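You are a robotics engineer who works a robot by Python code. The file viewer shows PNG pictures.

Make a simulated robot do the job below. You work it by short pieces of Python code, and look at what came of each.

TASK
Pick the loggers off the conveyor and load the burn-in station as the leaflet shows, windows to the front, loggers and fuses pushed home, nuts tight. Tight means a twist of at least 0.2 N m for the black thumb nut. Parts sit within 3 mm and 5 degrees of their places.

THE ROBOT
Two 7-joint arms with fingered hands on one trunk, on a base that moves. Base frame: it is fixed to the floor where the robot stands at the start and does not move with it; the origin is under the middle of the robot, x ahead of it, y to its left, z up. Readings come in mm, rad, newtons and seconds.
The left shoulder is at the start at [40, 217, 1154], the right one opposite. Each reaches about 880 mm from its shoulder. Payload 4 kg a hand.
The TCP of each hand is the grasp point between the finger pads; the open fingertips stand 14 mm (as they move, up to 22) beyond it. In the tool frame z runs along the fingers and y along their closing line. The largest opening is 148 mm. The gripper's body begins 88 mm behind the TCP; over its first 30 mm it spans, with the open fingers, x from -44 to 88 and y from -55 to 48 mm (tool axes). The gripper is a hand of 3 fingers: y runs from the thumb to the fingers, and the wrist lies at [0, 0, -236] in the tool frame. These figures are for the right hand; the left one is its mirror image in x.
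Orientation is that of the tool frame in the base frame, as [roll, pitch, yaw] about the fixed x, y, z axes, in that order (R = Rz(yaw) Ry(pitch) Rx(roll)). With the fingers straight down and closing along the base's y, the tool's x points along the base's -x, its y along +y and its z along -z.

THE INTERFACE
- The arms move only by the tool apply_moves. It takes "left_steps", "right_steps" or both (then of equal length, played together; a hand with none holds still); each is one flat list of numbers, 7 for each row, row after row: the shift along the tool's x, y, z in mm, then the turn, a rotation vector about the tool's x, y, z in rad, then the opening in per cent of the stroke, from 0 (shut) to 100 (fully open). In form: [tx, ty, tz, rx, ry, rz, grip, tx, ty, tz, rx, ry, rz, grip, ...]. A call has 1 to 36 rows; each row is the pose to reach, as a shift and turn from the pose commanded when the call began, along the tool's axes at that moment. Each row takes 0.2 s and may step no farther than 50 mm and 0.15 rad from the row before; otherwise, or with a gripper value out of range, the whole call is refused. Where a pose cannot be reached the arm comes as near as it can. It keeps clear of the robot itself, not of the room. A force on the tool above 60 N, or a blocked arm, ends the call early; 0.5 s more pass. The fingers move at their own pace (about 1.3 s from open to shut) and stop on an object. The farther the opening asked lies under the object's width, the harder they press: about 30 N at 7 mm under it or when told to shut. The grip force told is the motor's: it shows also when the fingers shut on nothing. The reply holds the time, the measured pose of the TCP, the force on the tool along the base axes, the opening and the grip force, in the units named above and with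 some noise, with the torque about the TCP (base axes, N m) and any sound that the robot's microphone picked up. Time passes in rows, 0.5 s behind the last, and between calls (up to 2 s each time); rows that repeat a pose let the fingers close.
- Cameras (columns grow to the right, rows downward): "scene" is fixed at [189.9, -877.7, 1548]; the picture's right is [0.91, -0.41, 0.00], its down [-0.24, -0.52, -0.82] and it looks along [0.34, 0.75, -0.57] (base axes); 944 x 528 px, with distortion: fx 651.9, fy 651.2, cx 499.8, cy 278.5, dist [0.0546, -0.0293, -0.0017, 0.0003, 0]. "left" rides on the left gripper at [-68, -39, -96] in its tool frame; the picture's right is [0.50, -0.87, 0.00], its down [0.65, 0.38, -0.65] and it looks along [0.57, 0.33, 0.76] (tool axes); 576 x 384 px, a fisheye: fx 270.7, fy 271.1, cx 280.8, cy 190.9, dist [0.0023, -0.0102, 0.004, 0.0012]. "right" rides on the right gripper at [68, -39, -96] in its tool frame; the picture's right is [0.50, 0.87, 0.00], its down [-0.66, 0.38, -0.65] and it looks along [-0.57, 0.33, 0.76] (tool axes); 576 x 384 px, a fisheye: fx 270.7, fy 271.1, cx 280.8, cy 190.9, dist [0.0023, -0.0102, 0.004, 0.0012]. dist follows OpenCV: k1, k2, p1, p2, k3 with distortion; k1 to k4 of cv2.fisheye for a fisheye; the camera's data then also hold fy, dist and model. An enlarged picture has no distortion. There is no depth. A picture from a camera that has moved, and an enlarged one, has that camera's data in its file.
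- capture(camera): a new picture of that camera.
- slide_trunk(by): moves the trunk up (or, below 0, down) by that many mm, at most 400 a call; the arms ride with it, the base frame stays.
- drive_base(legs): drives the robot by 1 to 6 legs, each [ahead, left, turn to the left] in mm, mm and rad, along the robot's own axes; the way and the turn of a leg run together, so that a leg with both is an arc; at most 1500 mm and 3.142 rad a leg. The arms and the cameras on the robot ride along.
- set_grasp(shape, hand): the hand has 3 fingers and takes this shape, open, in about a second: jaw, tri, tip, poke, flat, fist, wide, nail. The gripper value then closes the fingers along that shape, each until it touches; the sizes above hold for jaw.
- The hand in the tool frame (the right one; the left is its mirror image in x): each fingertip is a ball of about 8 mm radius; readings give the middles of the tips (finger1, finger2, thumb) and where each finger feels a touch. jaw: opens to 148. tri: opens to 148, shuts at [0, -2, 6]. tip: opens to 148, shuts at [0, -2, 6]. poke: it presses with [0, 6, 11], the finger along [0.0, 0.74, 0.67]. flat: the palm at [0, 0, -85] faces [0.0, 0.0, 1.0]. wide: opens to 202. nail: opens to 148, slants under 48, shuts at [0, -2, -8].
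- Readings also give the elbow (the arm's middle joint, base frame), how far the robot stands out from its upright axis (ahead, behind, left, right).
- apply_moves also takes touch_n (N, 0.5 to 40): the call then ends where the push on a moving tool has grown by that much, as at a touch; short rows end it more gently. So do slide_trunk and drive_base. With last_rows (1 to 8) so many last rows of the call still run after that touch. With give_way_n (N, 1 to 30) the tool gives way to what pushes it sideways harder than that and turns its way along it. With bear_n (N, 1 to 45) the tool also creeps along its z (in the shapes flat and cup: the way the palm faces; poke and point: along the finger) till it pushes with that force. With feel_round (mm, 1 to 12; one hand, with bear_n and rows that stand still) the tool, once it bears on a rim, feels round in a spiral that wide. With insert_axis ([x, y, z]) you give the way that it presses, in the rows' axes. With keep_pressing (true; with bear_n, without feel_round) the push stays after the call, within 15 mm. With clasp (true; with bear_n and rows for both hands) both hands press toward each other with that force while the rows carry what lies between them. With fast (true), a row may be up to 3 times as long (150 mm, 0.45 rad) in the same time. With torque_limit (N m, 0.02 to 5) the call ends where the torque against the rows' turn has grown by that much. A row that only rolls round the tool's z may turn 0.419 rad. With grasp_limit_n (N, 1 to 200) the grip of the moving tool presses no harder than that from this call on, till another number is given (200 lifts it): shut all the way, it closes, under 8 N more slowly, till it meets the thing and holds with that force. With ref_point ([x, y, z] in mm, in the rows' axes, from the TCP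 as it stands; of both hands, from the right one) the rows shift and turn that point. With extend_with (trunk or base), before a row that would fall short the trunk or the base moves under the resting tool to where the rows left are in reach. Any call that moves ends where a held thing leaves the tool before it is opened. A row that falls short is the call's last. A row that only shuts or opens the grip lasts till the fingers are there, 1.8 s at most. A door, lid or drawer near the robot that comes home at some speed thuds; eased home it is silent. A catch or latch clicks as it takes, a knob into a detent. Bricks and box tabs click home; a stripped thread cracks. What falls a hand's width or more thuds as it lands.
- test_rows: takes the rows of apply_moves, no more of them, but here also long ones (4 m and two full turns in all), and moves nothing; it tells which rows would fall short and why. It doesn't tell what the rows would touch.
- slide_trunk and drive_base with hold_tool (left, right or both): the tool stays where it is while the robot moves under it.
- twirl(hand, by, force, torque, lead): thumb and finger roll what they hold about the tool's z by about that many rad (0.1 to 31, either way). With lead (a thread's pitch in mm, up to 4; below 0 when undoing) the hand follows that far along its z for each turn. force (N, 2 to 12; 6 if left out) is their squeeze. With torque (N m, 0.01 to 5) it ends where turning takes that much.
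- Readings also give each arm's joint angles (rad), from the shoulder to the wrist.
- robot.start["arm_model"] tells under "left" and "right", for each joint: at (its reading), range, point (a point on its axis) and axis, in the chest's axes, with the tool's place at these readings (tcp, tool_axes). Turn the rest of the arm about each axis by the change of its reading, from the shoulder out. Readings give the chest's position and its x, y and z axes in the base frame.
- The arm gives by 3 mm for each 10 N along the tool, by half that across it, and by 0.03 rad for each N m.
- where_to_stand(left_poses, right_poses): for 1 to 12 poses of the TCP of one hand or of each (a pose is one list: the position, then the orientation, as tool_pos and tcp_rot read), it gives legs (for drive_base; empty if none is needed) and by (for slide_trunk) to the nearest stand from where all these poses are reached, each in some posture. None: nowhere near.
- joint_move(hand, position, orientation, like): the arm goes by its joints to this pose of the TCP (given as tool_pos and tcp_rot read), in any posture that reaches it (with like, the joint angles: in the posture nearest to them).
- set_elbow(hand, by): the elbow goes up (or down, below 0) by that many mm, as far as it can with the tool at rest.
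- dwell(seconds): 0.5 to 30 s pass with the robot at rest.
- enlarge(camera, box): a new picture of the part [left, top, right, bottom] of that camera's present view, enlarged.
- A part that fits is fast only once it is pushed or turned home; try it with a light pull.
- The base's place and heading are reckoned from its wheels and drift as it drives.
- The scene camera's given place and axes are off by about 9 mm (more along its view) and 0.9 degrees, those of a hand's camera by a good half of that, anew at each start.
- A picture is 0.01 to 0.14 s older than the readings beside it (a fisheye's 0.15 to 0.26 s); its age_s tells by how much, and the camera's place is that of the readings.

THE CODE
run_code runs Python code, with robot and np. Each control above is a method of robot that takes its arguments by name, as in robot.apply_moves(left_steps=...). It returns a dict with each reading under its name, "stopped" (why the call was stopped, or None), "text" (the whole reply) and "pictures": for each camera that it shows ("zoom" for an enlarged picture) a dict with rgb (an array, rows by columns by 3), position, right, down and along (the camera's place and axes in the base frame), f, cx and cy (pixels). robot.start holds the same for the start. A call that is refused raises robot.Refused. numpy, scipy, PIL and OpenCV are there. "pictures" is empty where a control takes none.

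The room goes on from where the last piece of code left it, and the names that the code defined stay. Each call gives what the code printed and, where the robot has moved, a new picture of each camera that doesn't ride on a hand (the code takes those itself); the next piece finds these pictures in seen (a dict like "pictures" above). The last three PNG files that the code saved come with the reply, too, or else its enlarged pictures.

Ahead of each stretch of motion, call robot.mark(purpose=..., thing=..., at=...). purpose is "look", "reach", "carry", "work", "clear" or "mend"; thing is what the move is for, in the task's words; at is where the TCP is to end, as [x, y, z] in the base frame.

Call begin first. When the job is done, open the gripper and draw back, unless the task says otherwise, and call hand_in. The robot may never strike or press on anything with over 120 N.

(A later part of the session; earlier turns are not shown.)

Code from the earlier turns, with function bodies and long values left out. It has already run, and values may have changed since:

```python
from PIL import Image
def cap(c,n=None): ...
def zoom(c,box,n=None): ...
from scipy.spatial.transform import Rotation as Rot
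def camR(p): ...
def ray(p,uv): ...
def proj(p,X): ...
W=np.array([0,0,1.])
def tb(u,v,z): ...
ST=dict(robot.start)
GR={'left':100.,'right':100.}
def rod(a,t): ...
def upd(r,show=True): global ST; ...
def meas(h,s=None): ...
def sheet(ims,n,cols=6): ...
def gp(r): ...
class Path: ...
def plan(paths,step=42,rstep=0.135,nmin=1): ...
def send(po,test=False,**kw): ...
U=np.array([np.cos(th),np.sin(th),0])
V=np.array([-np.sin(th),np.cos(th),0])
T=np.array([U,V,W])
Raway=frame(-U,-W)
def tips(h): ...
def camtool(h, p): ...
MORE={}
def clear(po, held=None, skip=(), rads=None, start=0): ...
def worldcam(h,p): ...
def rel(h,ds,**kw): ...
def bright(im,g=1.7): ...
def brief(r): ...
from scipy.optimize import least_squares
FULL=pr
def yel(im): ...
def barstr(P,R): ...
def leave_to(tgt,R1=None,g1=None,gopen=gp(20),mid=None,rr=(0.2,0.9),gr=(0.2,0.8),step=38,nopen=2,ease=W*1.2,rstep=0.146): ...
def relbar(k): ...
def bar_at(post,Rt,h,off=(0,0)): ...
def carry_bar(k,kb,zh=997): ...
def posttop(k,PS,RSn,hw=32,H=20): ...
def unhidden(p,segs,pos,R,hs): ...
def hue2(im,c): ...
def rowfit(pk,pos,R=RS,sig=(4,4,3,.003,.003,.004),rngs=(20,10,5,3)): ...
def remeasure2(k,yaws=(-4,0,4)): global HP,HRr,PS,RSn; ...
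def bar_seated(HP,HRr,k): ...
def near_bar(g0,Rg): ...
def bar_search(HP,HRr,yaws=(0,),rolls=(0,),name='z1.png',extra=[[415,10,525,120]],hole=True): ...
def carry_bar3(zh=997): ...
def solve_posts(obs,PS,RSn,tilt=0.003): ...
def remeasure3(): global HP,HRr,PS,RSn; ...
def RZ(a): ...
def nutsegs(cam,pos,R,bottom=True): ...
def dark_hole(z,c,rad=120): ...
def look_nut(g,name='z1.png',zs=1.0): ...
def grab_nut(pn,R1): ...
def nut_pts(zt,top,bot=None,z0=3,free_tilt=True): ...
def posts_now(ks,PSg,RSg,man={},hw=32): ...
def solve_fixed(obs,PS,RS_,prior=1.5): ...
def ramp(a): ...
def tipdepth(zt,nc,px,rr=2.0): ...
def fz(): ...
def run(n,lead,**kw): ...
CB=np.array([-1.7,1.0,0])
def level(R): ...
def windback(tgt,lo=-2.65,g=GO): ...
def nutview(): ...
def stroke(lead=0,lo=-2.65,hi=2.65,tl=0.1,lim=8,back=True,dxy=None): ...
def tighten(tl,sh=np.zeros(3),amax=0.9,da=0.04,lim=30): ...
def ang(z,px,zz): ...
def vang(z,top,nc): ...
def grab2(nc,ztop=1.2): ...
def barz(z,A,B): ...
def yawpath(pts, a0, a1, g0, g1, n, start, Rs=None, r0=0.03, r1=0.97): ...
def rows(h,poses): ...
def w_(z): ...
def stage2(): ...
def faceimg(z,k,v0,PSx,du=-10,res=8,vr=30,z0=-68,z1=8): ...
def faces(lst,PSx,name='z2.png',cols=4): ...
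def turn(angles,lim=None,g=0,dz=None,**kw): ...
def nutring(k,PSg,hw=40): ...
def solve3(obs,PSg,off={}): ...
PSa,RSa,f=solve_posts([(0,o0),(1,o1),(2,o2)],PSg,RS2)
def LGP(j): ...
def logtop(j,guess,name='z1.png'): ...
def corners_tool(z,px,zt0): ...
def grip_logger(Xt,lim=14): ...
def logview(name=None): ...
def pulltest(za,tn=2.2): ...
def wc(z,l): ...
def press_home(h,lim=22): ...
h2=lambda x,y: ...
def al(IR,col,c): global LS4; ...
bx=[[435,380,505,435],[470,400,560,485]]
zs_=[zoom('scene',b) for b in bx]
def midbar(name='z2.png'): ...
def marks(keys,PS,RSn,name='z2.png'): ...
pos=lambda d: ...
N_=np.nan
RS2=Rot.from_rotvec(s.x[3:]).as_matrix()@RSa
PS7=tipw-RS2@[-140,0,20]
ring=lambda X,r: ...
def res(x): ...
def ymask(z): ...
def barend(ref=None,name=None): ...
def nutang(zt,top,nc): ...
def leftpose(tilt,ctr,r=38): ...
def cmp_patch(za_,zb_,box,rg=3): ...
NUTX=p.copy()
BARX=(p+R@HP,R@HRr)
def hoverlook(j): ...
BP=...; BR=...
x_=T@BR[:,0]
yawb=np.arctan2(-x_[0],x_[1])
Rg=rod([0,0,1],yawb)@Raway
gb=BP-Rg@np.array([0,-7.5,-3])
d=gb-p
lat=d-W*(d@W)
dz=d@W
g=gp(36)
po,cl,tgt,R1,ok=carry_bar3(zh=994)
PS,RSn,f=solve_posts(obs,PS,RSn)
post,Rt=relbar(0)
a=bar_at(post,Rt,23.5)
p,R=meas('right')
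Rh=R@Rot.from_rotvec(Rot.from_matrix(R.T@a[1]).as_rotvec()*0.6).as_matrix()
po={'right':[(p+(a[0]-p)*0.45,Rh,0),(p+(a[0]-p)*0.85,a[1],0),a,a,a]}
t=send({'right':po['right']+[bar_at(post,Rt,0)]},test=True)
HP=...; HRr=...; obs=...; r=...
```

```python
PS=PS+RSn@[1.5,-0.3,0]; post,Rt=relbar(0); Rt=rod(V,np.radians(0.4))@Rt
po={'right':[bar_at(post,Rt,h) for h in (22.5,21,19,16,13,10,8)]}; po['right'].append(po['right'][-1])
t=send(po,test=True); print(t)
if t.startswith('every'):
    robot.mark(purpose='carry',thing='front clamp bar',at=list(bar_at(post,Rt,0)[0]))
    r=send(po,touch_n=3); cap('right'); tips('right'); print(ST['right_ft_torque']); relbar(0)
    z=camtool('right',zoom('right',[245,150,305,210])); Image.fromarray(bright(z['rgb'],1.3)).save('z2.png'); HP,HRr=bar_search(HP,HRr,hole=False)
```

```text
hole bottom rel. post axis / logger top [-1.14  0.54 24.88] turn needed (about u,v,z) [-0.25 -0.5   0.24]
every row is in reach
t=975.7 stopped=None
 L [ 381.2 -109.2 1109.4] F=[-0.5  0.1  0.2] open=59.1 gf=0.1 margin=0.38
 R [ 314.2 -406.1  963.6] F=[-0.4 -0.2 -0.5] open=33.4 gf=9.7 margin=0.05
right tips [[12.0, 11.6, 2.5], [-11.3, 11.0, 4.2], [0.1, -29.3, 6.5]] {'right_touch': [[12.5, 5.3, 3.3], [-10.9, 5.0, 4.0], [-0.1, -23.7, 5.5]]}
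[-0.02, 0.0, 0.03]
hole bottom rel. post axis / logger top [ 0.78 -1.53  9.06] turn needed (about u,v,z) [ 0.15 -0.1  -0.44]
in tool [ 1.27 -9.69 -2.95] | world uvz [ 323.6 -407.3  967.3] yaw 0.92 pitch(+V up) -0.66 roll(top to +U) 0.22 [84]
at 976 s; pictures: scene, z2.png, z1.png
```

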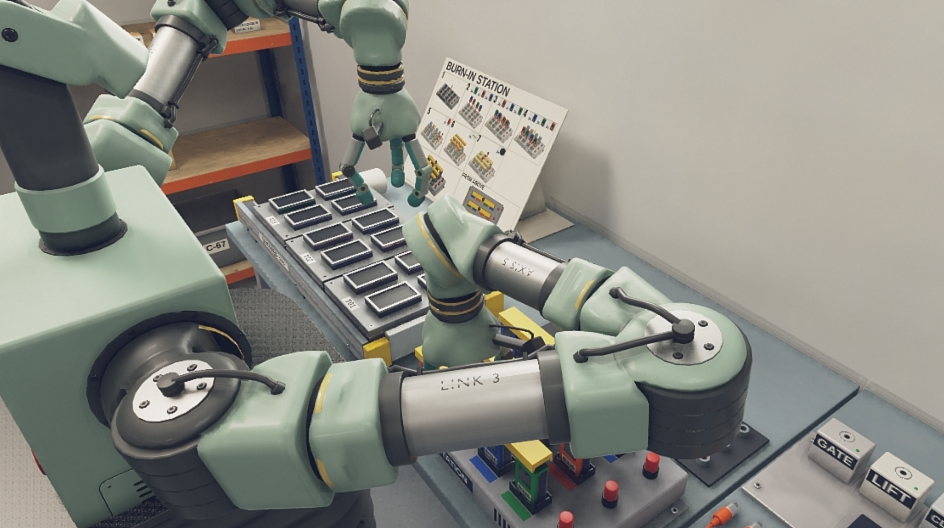

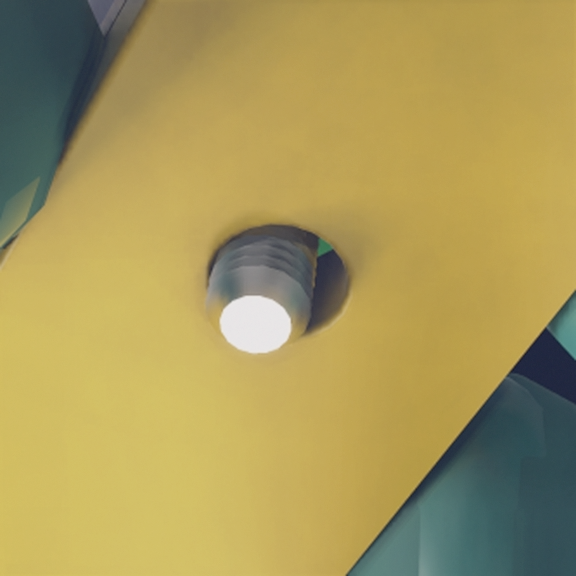

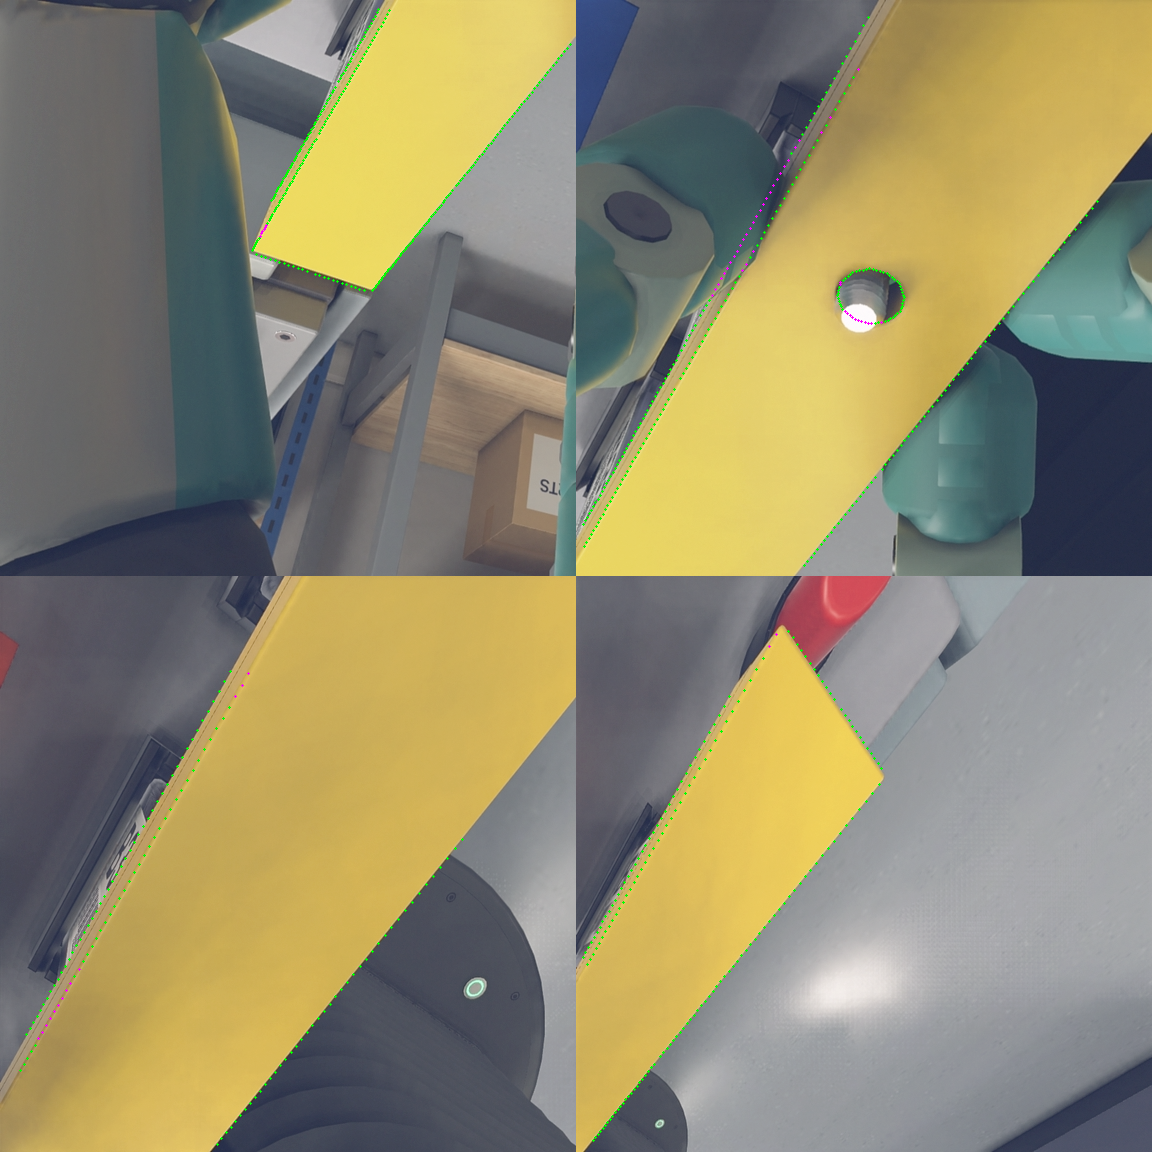

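```python
p,R=meas('right'); Pb=p+R@HP; Q=rod([0,0,1],np.radians(-0.25))@rod(U,np.radians(0.5)); R1=Q@R; s=U*0.3+V*0.4; print(barstr(Pb,R1@HRr))
pos=lambda d:Pb+s-W*d-R1@HP
po={'right':[(pos(d),R1,0) for d in (0.5,2.5,4.5,6,7.3,8.3,9)]}; po['right'].append(po['right'][-1])
t=send(po,test=True); print(t)
if t.startswith('every'):
    r=send(po,touch_n=2.5); cap('right'); tips('right'); print(ST['right_ft_torque']); relbar(0)
    z=camtool('right',zoom('right',[245,160,305,220])); Image.fromarray(bright(z['rgb'],1.3)).save('z2.png'); barend(name='z3.png')
```

```text
uvz [ 323.6 -407.3  967.3] yaw 0.67 pitch(+V up) -0.16 roll(top to +U) 0.22
every row is in reach
t=977.9 stopped=stopped in row 8 (right hand): the force on the tool changed by as much as was asked; the commanded pose now lies on the row's line, as far along as the tool got
 L [ 381.2 -108.9 1109.2] F=[ 0.1  0.5 -1. ] open=59.1 gf=0.1 margin=0.38
 R [ 314.  -404.1  953.9] F=[1.  0.8 0.4] open=33.4 gf=8.9 margin=0.04
right tips [[11.5, 10.3, 2.4], [-11.0, 10.5, 4.0], [0.1, -29.3, 6.5]] {'right_touch': [[12.5, 4.6, 2.8], [-10.8, 5.4, 4.0], [0.3, -23.9, 5.8]]}
[0.02, -0.02, 0.02]
hole bottom rel. post axis / logger top [ 0.51  0.29 -0.56] turn needed (about u,v,z) [ 0.15 -0.14  0.24]
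bar end shift px [-18.35   3.46] = -2.32 mm in u rms 0.015
at 978 s; pictures: scene, z2.png, z3.png
```

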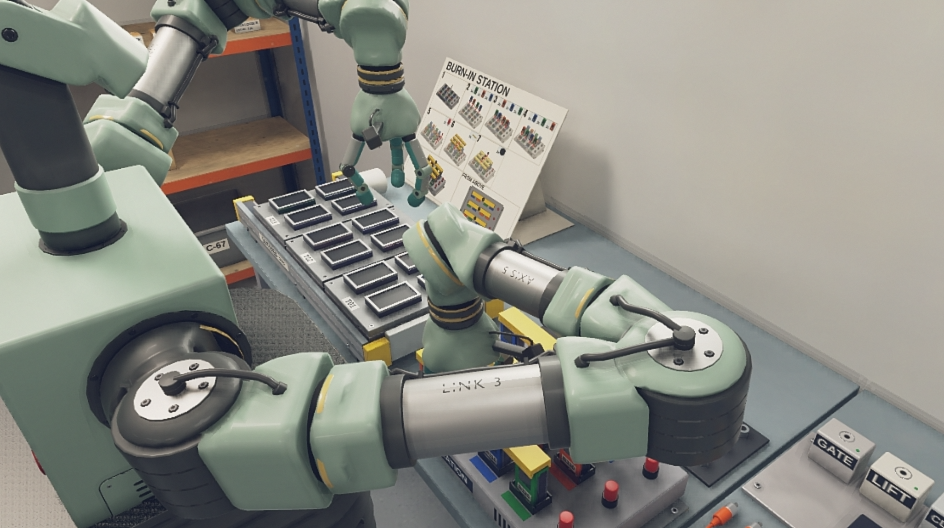

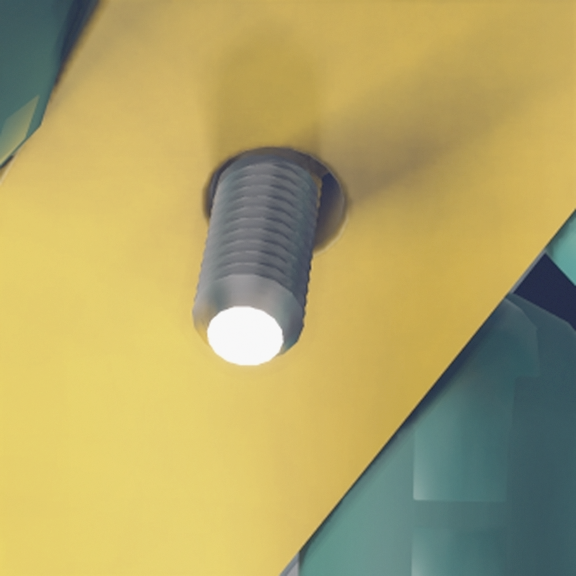

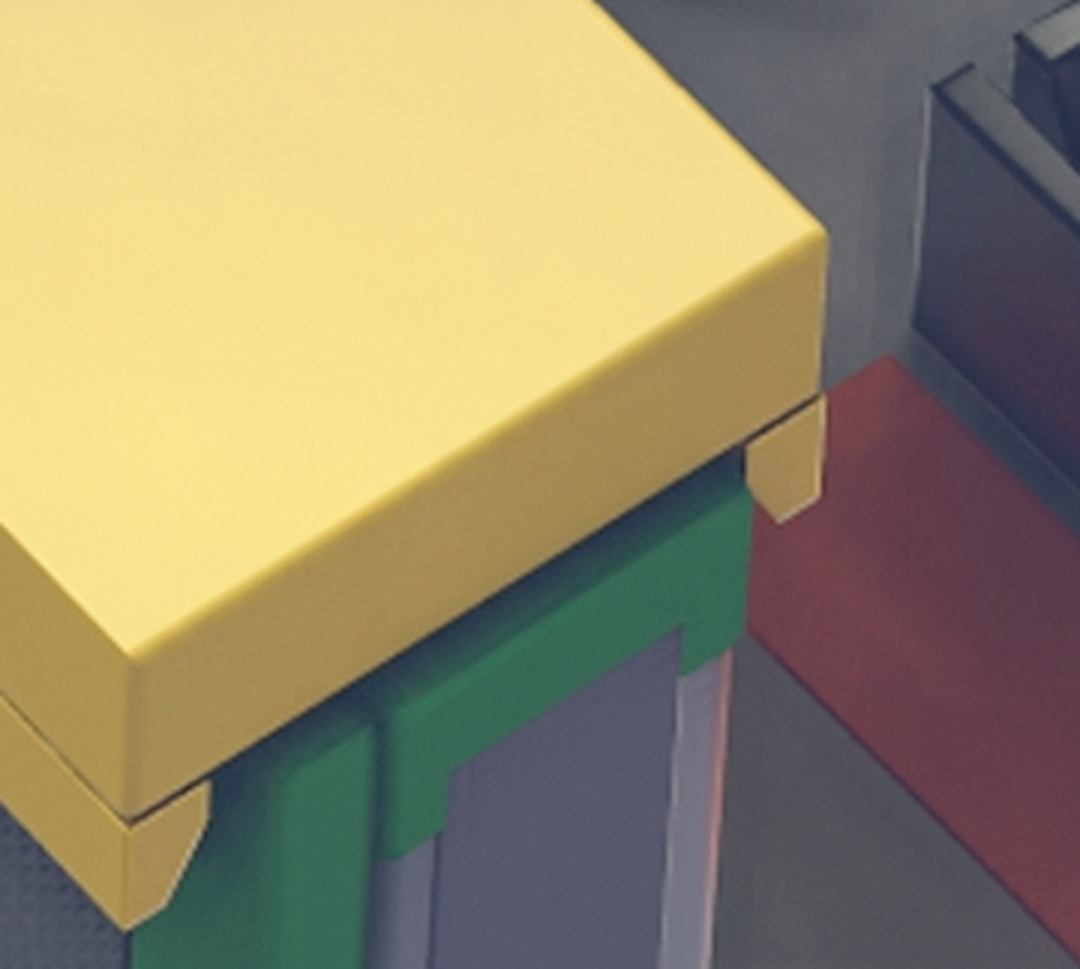

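```python
p,R=meas('right'); hc=np.array([275.,203.]); o,d=ray(z,hc); Hh=o+d*(HP[2]-o[2])/d[2]; n=R.T@W; o,d=ray(z,np.array([245.,336.])); t=((Hh+n*12-o)@n)/(d@n); print('hole rel. post',np.round(T@(R@(Hh-(o+d*t-n*12))),2))
robot.mark(purpose='clear',thing='front clamp bar',at=list(tb(322,-410,1006)))
r=send({'right':[(p,R,gp(35))]*2+[(p+W*3,R,gp(36)),(p+W*12,R,gp(36)),(p+W*20,R,gp(36)),(p+W*20,R,gp(36))]}); cap('right')
p,R=meas('right'); Pb0=PS+RSn@[-140,0,8]; c=proj(worldcam('right',dict(FULL)),Pb0+W*6)[0]
z=worldcam('right',zoom('right',[c[0]-25,c[1]-25,c[0]+25,c[1]+25])); Image.fromarray(bright(z['rgb'],1.3)).save('z2.png'); A1=barend(name='z3.png')
```

```text
hole rel. post [-0.44 -0.22 -0.  ]
t=980.1 stopped=None
 L [ 381.2 -109.  1109.4] F=[ 0.7 -0.6 -0.6] open=59.1 gf=0.0 margin=0.38
 R [ 313.3 -403.1  975.3] F=[ 0.1 -0.1 -1.1] open=54.9 gf=0.1 margin=0.05
bar end shift px [-17.63   7.12] = -2.23 mm in u rms 0.010
at 980 s; pictures: scene, z2.png, z3.png
```

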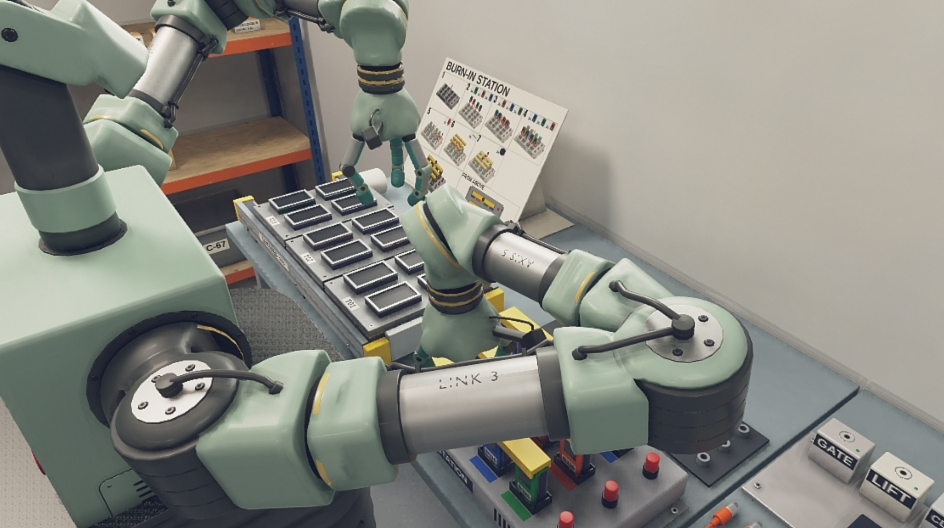

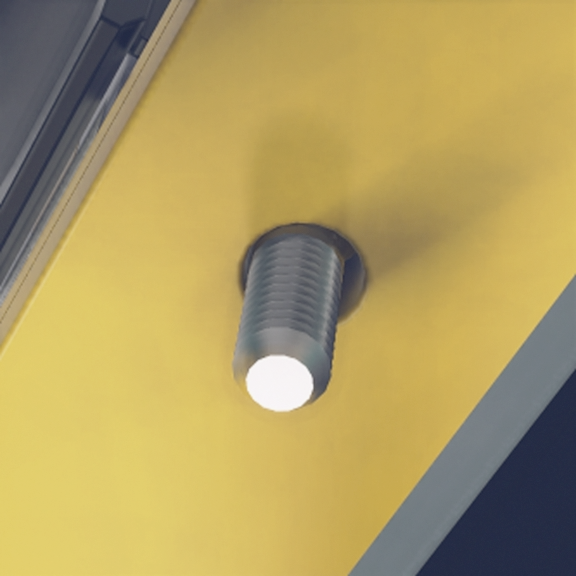

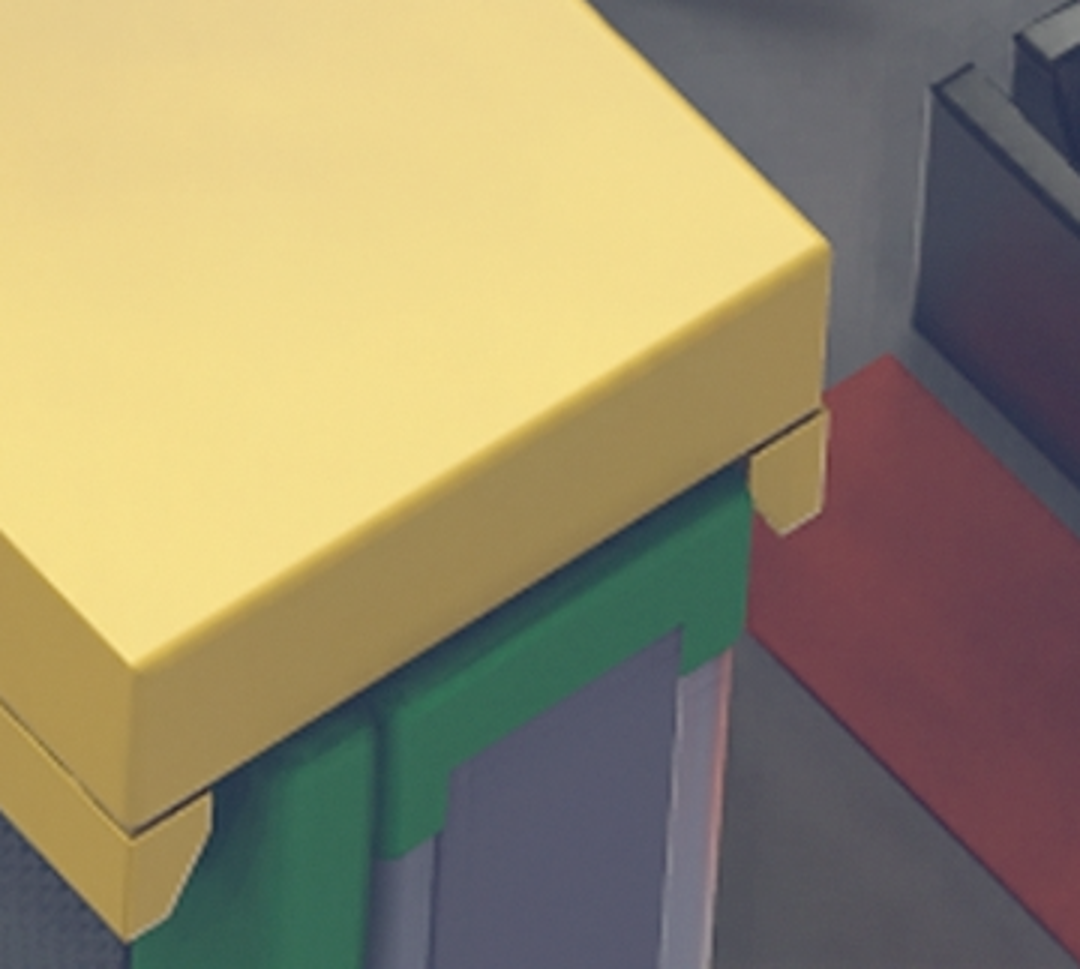

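```python
p,R=meas('right'); up=tb(322,-408,1005)
po=plan([Path('right',[p+W*18,up],Raway,gp(40))],step=20,nmin=3)
r=send(po)
r=upd(robot.set_grasp(shape='tip',hand='right'),False); GR['right']=100; brief(r)
hov=NUTX+W*24; q=T@hov; s0=meas('right')
pts=[tb(400,-440,1012),tb(520,-490,1002),tb(q[0],q[1],950),hov]
out=yawpath(pts,0,105,100,gp(24),16,s0[0],Rs=s0[1])
out=[(p_,R_,100+(gp(24)-100)*min(1,(i+1)/9)) for i,(p_,R_,g_) in enumerate(out)]
po={'right':out+[out[-1]]}
t=send(po,test=True); print(t); cl=clear(po,skip=('station',))
if t.startswith('every') and cl>9:
    robot.mark(purpose='reach',thing='black thumb nut (front)',at=list(hov))
    r=send(po); cap('right'); zt=camtool('right',zoom('right',[253,112,323,182])); Image.fromarray(bright(zt['rgb'],2.2)).resize((1152,1152),Image.BICUBIC).save('z1.png')
```

```text
t=981.8 stopped=None
 L [ 381.3 -109.2 1109.3] F=[-0.3  0.1 -0.6] open=59.1 gf=0.0 margin=0.38
 R [ 323.9 -407.2 1003.2] F=[-0.5  0.5 -0.2] open=63.0 gf=0.1 margin=0.18
t=982.7 stopped=None
 L [ 381.2 -109.1 1109.3] F=[ 0.2 -1.   0.7] open=59.1 gf=0.0 margin=0.38
 R [ 324.1 -407.1 1003.1] F=[-1.2 -1.1  0.3] open=142.8 gf=0.1 margin=0.18
max step 29.192456580551433 0.1377891514732368
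every row is in reach
clearance [(12.0, 'r:nut1', 16), (14.7, 'r:post1', 0), (14.9, 'r:pn1', 0), (20.3, 'r:pn2', 4), (22.1, 'r:post0', 3)] rows 17
t=986.6 stopped=None
 L [ 381.1 -109.3 1109.4] F=[ 0.3 -0.1 -0.1] open=59.1 gf=0.1 margin=0.38
 R [ 600.2 -524.8  885.9] F=[ 0.1  0.3 -0.4] open=32.1 gf=0.0 margin=0.65
at 987 s; pictures: scene, z1.png
```

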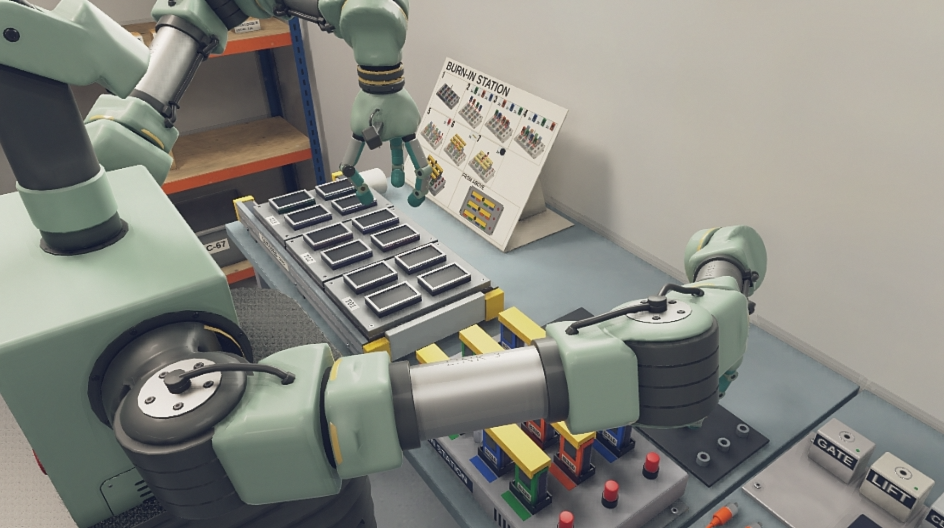

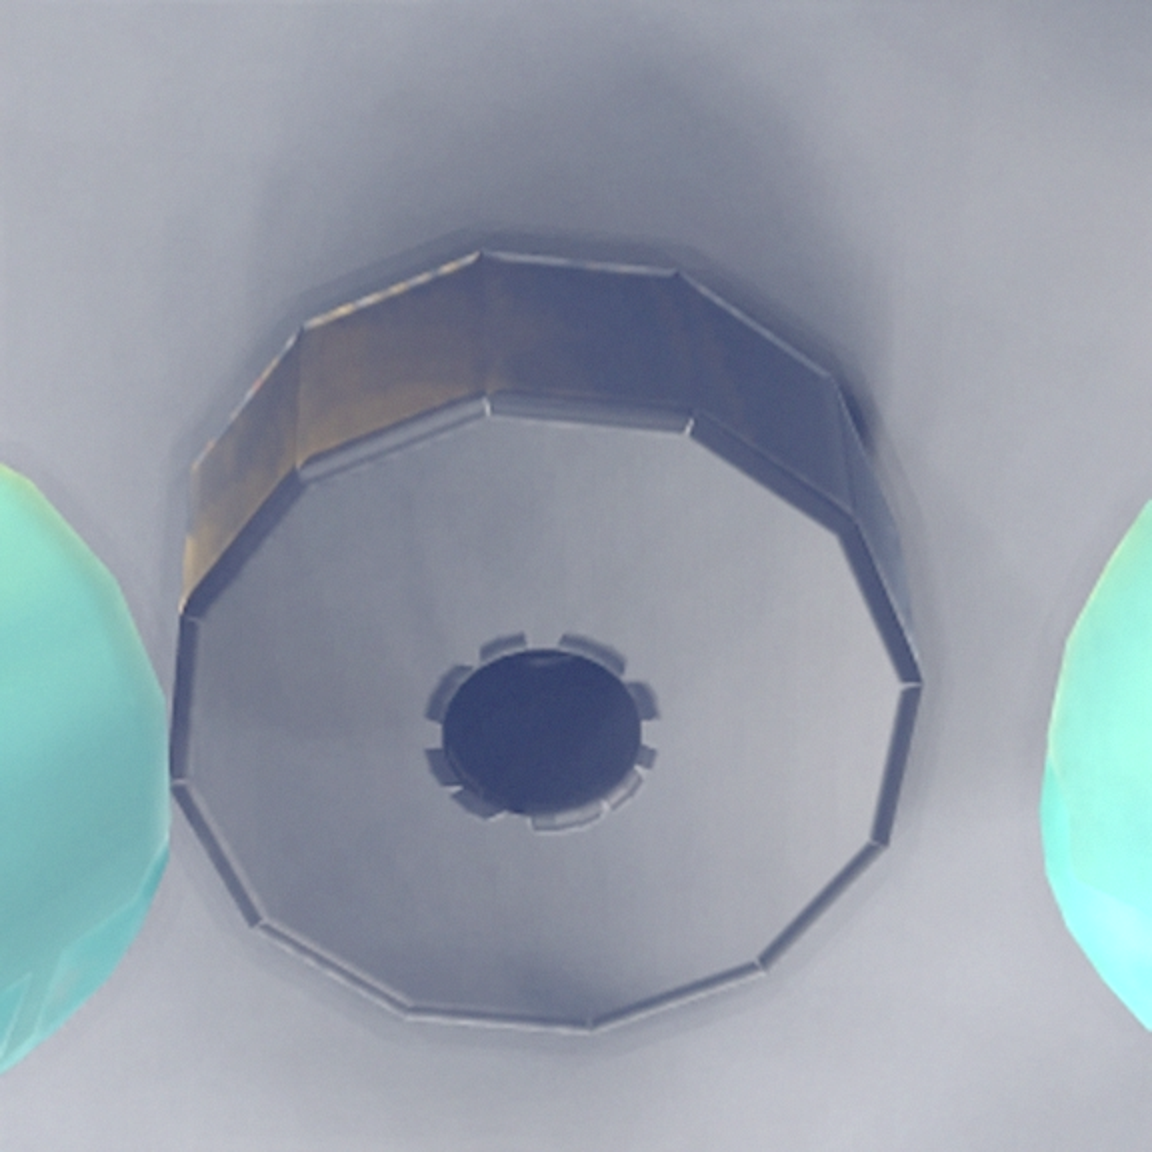

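```python
top=np.array([(487,392),(694,412),(853,520),(921,684),(888,848),(764,972),(591,1032),(409,1019),(251,926),(169,781),(180,610),(297,467)])/2-.25
bot={0:h2(481,251),1:h2(679,271),2:h2(832,376),11:h2(301,327)}
nc,ax=nut_pts(zt,top,bot,z0=24); p,R=meas('right'); print('world',T@(p+R@nc))
if abs(nc[2]-24)<4:
    robot.mark(purpose='reach',thing='black thumb nut (front)',at=list(p+R@(nc-[-1.5,2,2.0])))
    r=grab2(nc,ztop=2.0); zt=nutview()
```

```text
nut top in tool [-0.69 -1.46 24.58] axis [-0.53  0.2 ] rms 0.7
world [ 599.15 -523.58  861.32]
t=989.6 stopped=None
 L [ 381.2 -109.3 1109.4] F=[-0.6  0.1 -0.4] open=59.1 gf=0.1 margin=0.38
 R [ 599.4 -521.7  863. ] F=[-0.6  0.  -0.4] open=21.3 gf=11.8 margin=0.65
  >> left_mean force: [-0.2, -0.13, -0.12]
  >> right_mean force: [0.03, 0.04, 0.02]
right tips [[17.4, 9.3, 5.3], [-16.5, 8.8, 5.5], [0.6, -15.4, 5.1]] {'right_touch': [[11.1, 8.0, 5.3], [-11.0, 7.0, 5.2], [-1.0, -11.6, 4.9]]}
(array([0.54, 2.7 ]), np.float64(18.101786939793463))
at 990 s; pictures: scene, z1.png
```

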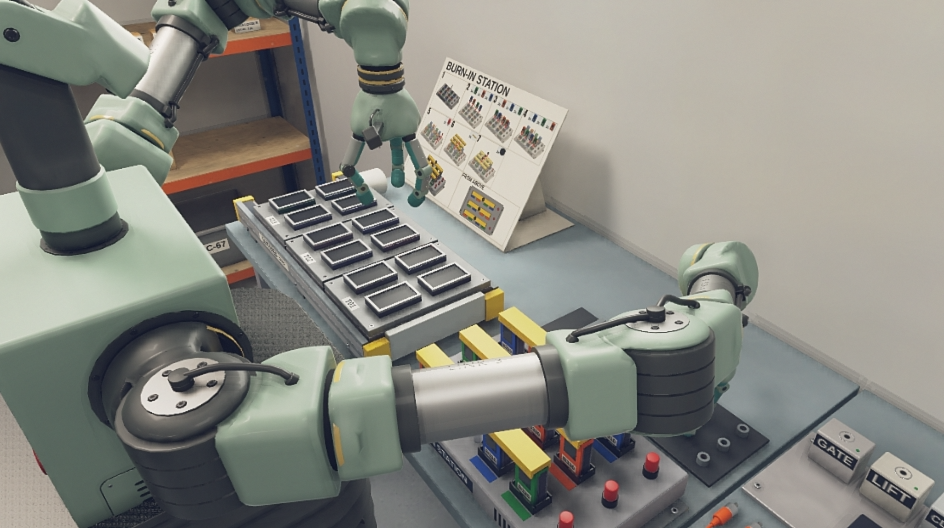

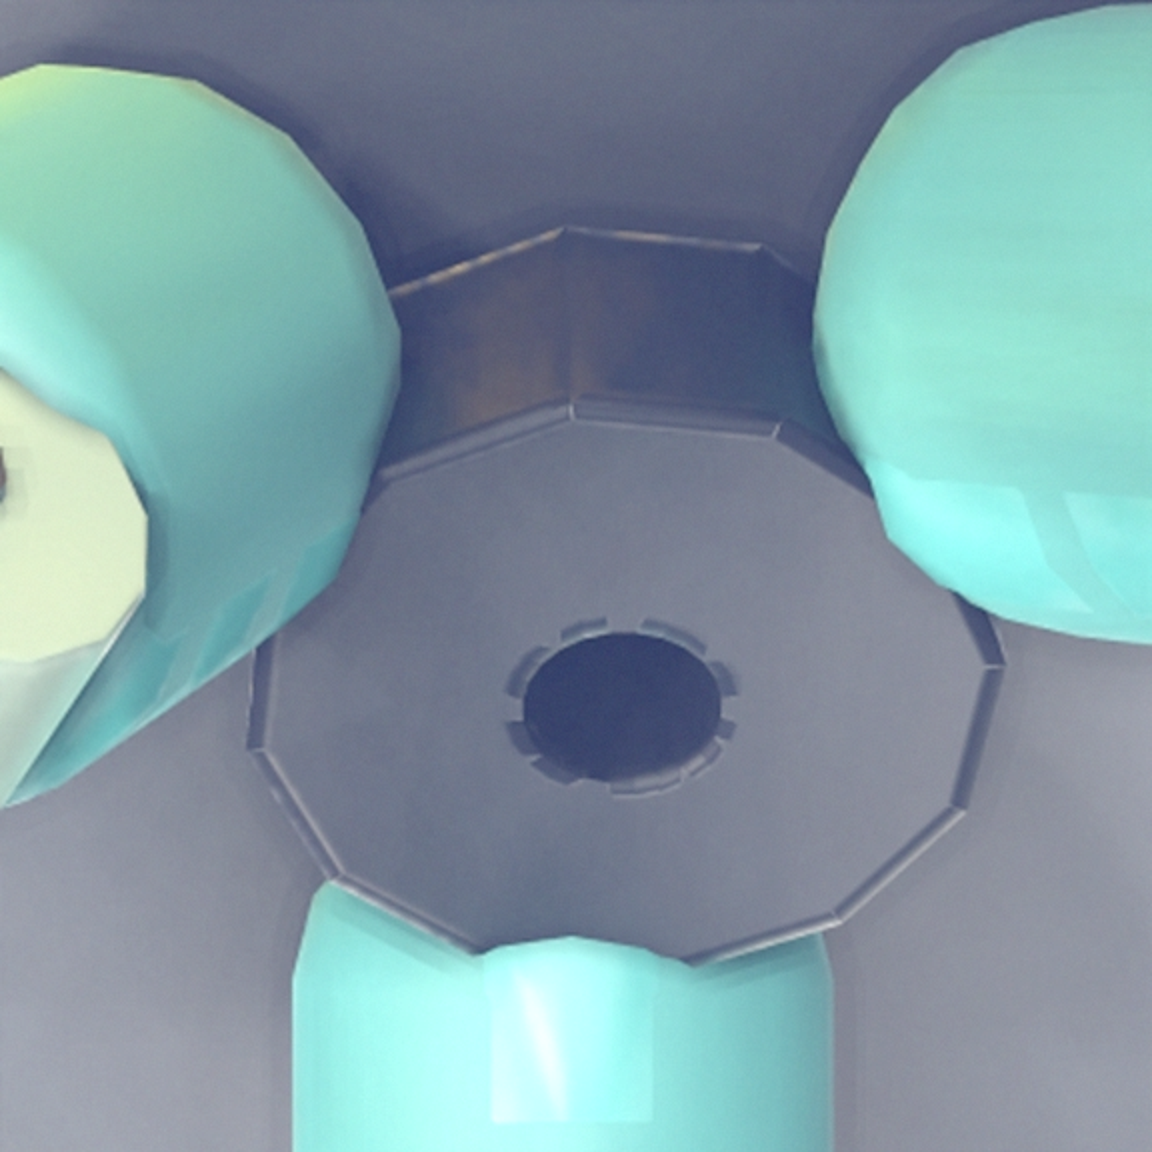

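```python
top=np.array([(572,396),(783,421),(N_,N_),(1006,665),(967,812),(838,924),(N_,N_),(N_,N_),(329,880),(247,749),(N_,N_),(374,472)])/2-.25
nc,ax=nut_pts(zt,top,{0:h2(565,227),1:h2(763,246)},z0=2.0)
MORE.pop('nut1',None)
tip0=tb(324.5,-407.5,969.5); R1=RZ(200); hov=tip0+W*38-R1@np.array([nc[0],nc[1],0]); print(T@hov)
p,R=meas('right'); q=T@p
pts=[p+W*60,tb(q[0]-12,q[1]+4,985),tb(500,-480,1012),tb(390,-432,1014),hov]
out=yawpath(pts,105,200,0,0,16,p,Rs=R); po={'right':out+[out[-1]]*2}
t=send(po,test=True); print(t); cl=clear(po,start=2,skip=('station',))
if t.startswith('every') and cl>10:
    robot.mark(purpose='carry',thing='black thumb nut (front)',at=list(hov))
    r=send(po); tips('right'); print(ST['right_joint angles']); zt=nutview()
    zz=[]
    for k,H in ((0,20),(1,23.2),(2,23.2)):
        c=proj(worldcam('right',dict(FULL)),PS7+RS2@[(k-2)*70,0,H])[0]; zz.append(worldcam('right',zoom('right',[c[0]-24,c[1]-24,c[0]+24,c[1]+24]))); print(proj(zz[-1],PS7+RS2@[(k-2)*70,0,H]))
    sheet([bright(z['rgb'],g_) for z,g_ in zip(zz,(1.3,2,2))],'z2.png',3)
```

```text
nut top in tool [-1.85  2.78  0.03] axis [0.81 0.32] rms 0.9
[ 321.26 -406.72 1007.5 ]
max step 32.256849447744685 0.12689140177991468
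every row is in reach
clearance [(19.6, 'r:post0', 14), (22.9, 'r:pn1', 12), (22.9, 'r:post1', 12), (29.1, 'r:pn2', 10), (34.0, 'r:post2', 10)] rows 18
t=993.3 stopped=None
 L [ 381.3 -109.1 1109.3] F=[-0.4 -0.5  0.1] open=59.1 gf=0.0 margin=0.38
 R [ 320.4 -407.9 1006.9] F=[ 0.1 -0.   0.1] open=20.8 gf=8.6 margin=0.17
  >> left_mean force: [-0.11, 0.26, -0.2]
  >> right_mean force: [0.33, -0.14, -0.36]
right tips [[15.7, 9.4, 5.4], [-16.5, 8.4, 5.7], [0.6, -15.4, 5.1]] {'right_touch': [[9.4, 7.9, 5.2], [-12.3, 6.3, 6.1], [-1.8, -10.7, 4.7]]}
[2.044, 0.696, -1.792, 2.342, -1.758, 1.67, -2.41]
[[293.15 294.07]]
[[283.68 286.1 ]]
[[280.11 282.77]]
at 993 s; pictures: scene, z1.png, z2.png
```

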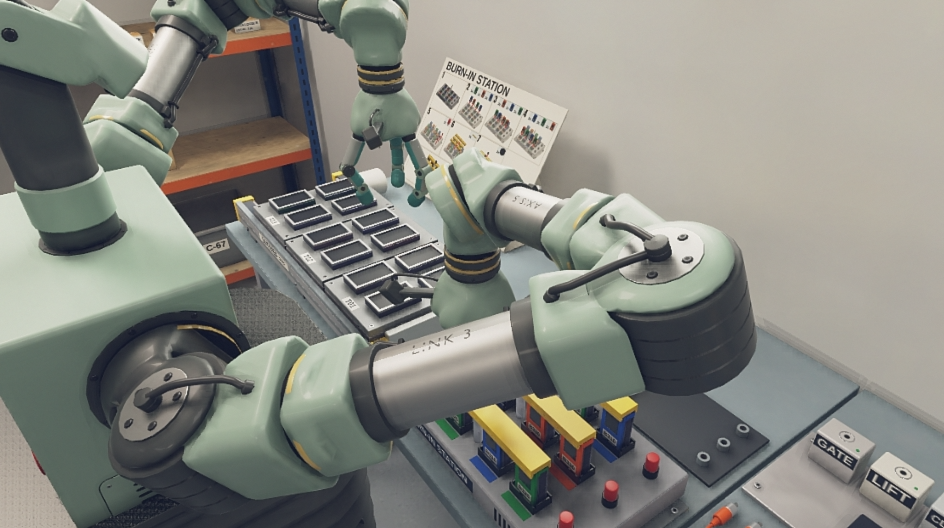

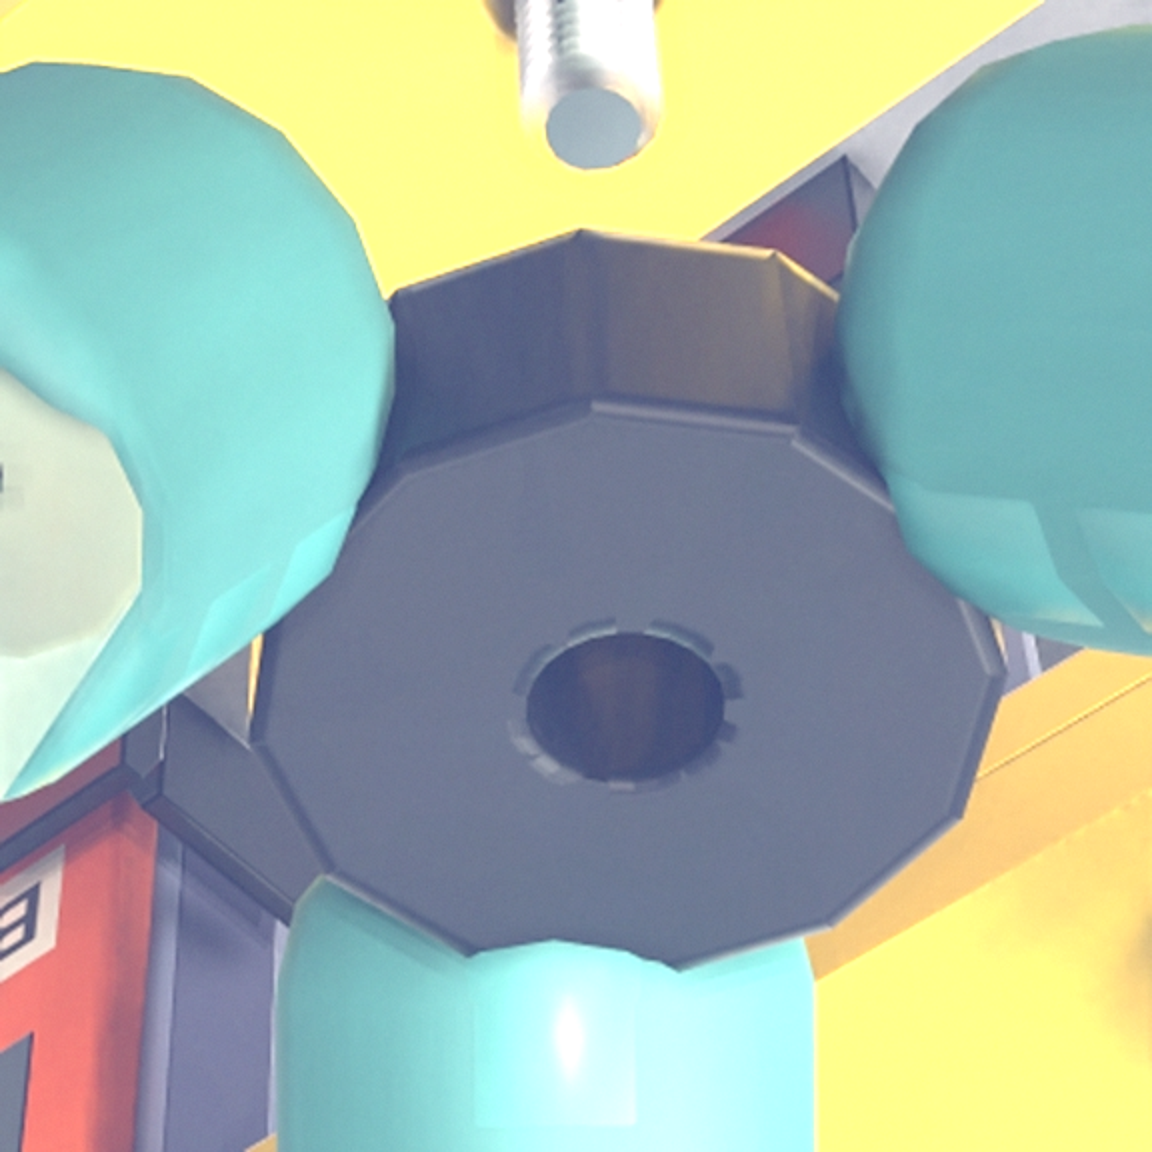

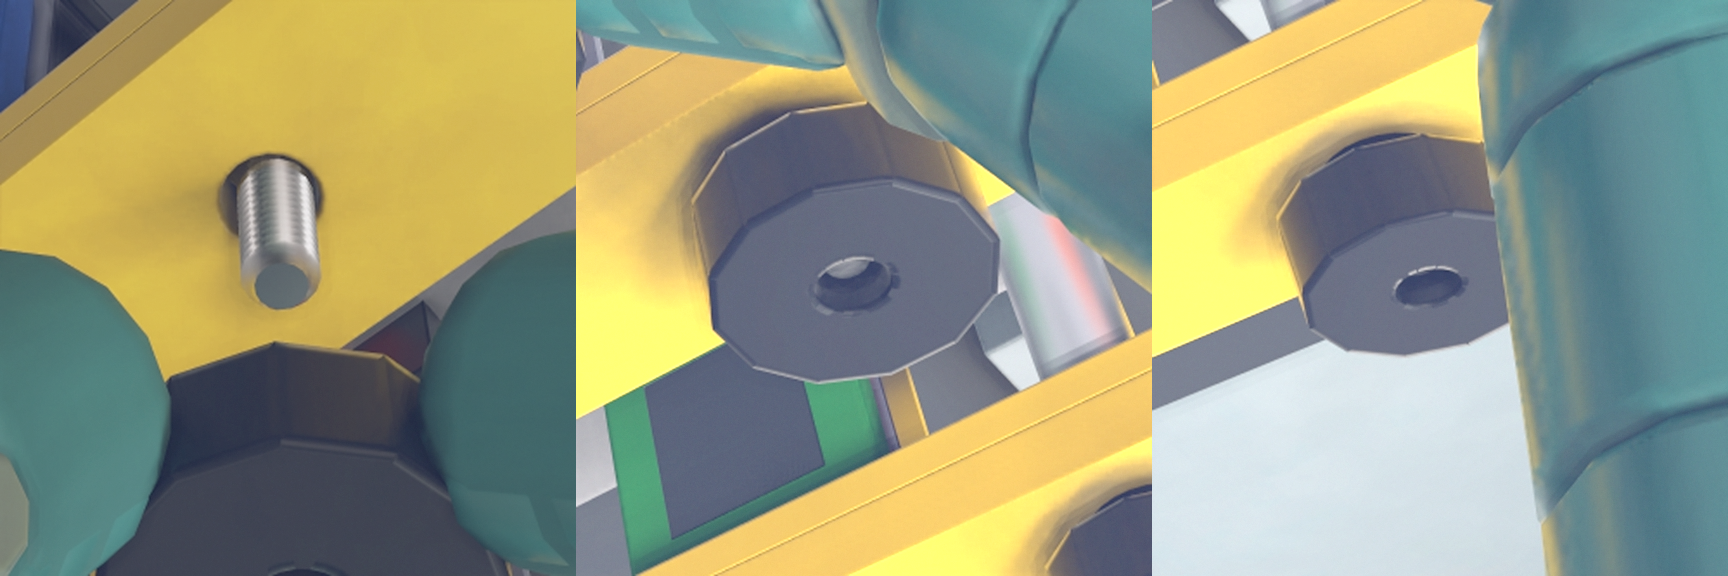

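```python
top=np.array([(590,399),(798,425),(N_,N_),(1007,675),(964,820),(832,928),(N_,N_),(N_,N_),(328,875),(250,742),(N_,N_),(397,465)])/2-.25
nc,ax=nut_pts(zt,top,{0:h2(581,230),1:h2(776,251),11:h2(396,291)},z0=0)
O=[(zz[0],np.array([282.5,286.]),[-140,0,20]),(zz[1],np.array([854-576.,285.]),[-70,0,23.2]),(zz[2],np.array([1429-1152.,287.]),[0,0,23.2])]
def res(x):
    R=Rot.from_rotvec(x[3:]).as_matrix()@RS2; t0=PS7+RS2@[-140,0,20]+x[:3]
    return np.concatenate([x[3:]/[.002,.002,.005]]+[(proj(z,t0+R@(np.array(X)-[-140,0,20]))[0]-b)/1.5 for z,b,X in O])
s=least_squares(res,np.zeros(6),x_scale=[1,1,1,.01,.01,.01]); tipw=PS7+RS2@[-140,0,20]+s.x[:3]; print(T@tipw,np.degrees(s.x[3:]),np.round(s.fun,1))
RS2=Rot.from_rotvec(s.x[3:]).as_matrix()@RS2; PS7=tipw-RS2@[-140,0,20]
NB=nc+ax*15.5; p,R=meas('right'); print('nut bottom now rel. tip',T@(p+R@NB-tipw))
R1=RZ(200); tg=tipw+W*3.5-R1@NB; d=tg-p; lat=d-W*(d@W); dz=d@W
po={'right':[(p+lat*a+W*dz*b,R1,0) for a,b in((.6,.2),(1,.6),(1,.9),(1,1),(1,1))]}
r=send(po); zt2,zm=stage2()
```

```text
nut top in tool [-2.22  3.23  0.65] axis [0.3  0.02] rms 0.6
[ 323.63 -408.15  970.26] [ 0.01 -0.03 -0.13] [ 0.1 -0.3 -0.5 -0.1 -0.1  0.1  0.5 -0.  -0.5]
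nut bottom now rel. tip [ 0.64 -0.68 20.52]
t=994.5 stopped=None
 L [ 381.2 -109.2 1109.3] F=[1.3 0.8 0.4] open=59.1 gf=0.1 margin=0.38
 R [ 320.  -408.8  989.3] F=[-0.5 -0.5 -0.3] open=21.2 gf=8.5 margin=0.16
needed by readings [-0.09  1.53 -2.88] middle nut expected at [[271.76 280.13]]
at 994 s; pictures: scene, z2.png
```

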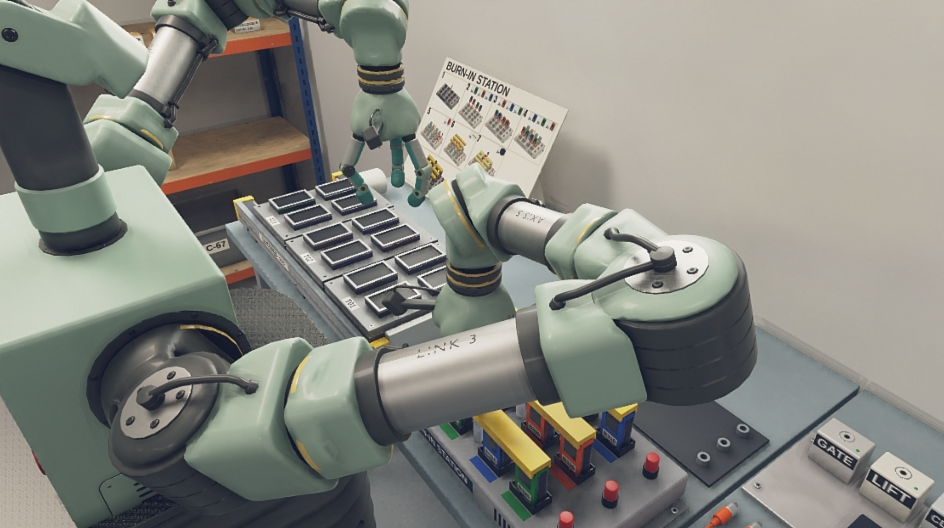

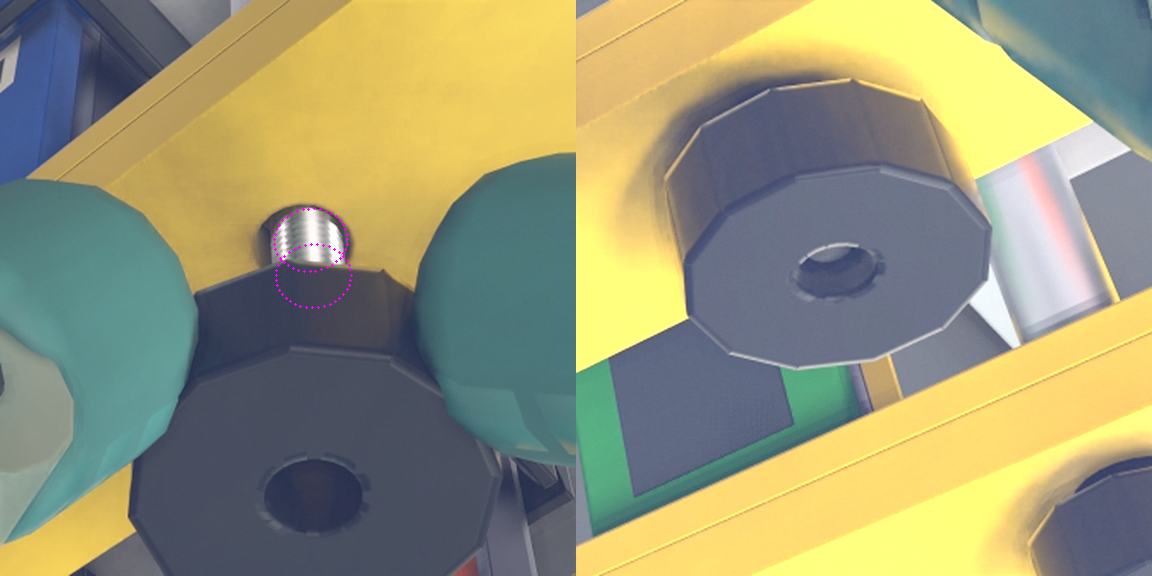

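```python
p,R=meas('right'); zw2=dict(zt2); zw2['position']=p+R@np.array(zt2['position']); zw2['right'],zw2['down'],zw2['along']=(R@camR(zt2)).T
def res(x):
    t=tipw+x; h=ring(t+RS2@[-0.45,-0.25,-12],3.85); pc=proj(zw2,t+W*(-11.5))[0]
    return np.r_[(proj(zm,t+RS2@[70,0,3.2])[0]-[262,271])/1.5,(pc[0]-308)/1.0,(h[:,1].min()-204)/2.5,((h[:,0].min()+h[:,0].max())/2-304)/2,x/3]
s=least_squares(res,np.zeros(3)); print(T@s.x,np.round(s.fun,1)); tip2=tipw+s.x; need=tip2-(p+R@NB); print('needed',T@need)
lat=need-W*(need@W); gap=-(need@W); z0=p[2]
if np.linalg.norm(lat)<3.5 and 1.5<gap<6:
    ds=[0.3,gap*0.6]+list(gap+np.array([0.3,2,4,6,7.8,9.3,10.5])); an_=np.r_[0,0,np.linspace(-0.035,-0.25,7)]
    po={'right':[]}
    for d_,a_ in zip(ds,an_):
        R_=R@rod([0,0,1],a_); e=np.r_[(NB-np.array([CB[0],CB[1],0]))[:2],0]; po['right'].append((p+lat-W*d_+R@e-R_@e,R_,0))
    robot.mark(purpose='carry',thing='black thumb nut (front)',at=list(p+lat-W*(gap+8.2)))
    r=send(po,touch_n=3.5); tips('right'); print('sank',z0-meas('right')[0][2],'expected',gap+8.1,ST['right_joint angles'],ST['right_ft_torque']); zt=nutview()
```

```text
[ 0.56 -0.73 -1.77] [ 0.3 -0.1  0.3  0.2 -0.9  0.2 -0.2 -0.6]
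needed [ 0.48  0.8  -4.65]
t=996.2 stopped=stopped in row 6 (right hand): the force on the tool changed by as much as was asked; the commanded pose now lies on the row's line, as far along as the tool got
 L [ 381.4 -109.3 1109.3] F=[-0.4  0.2  0. ] open=59.1 gf=0.1 margin=0.38
 R [ 320.9 -407.   985.2] F=[ 0.5 -0.7  0. ] open=22.8 gf=10.4 margin=0.16
right tips [[16.1, 9.1, 4.1], [-15.8, 9.0, 5.2], [0.6, -15.4, 5.1]] {'right_touch': [[11.5, 7.9, 4.7], [-10.6, 6.2, 5.0], [-1.3, -10.9, 5.3]]}
sank 4.099999999999909 expected 12.747683941301352 [1.995, 0.691, -1.819, 2.353, -1.803, 1.634, -2.44] [-0.02, 0.01, 0.02]
at 996 s; pictures: scene, z1.png
```

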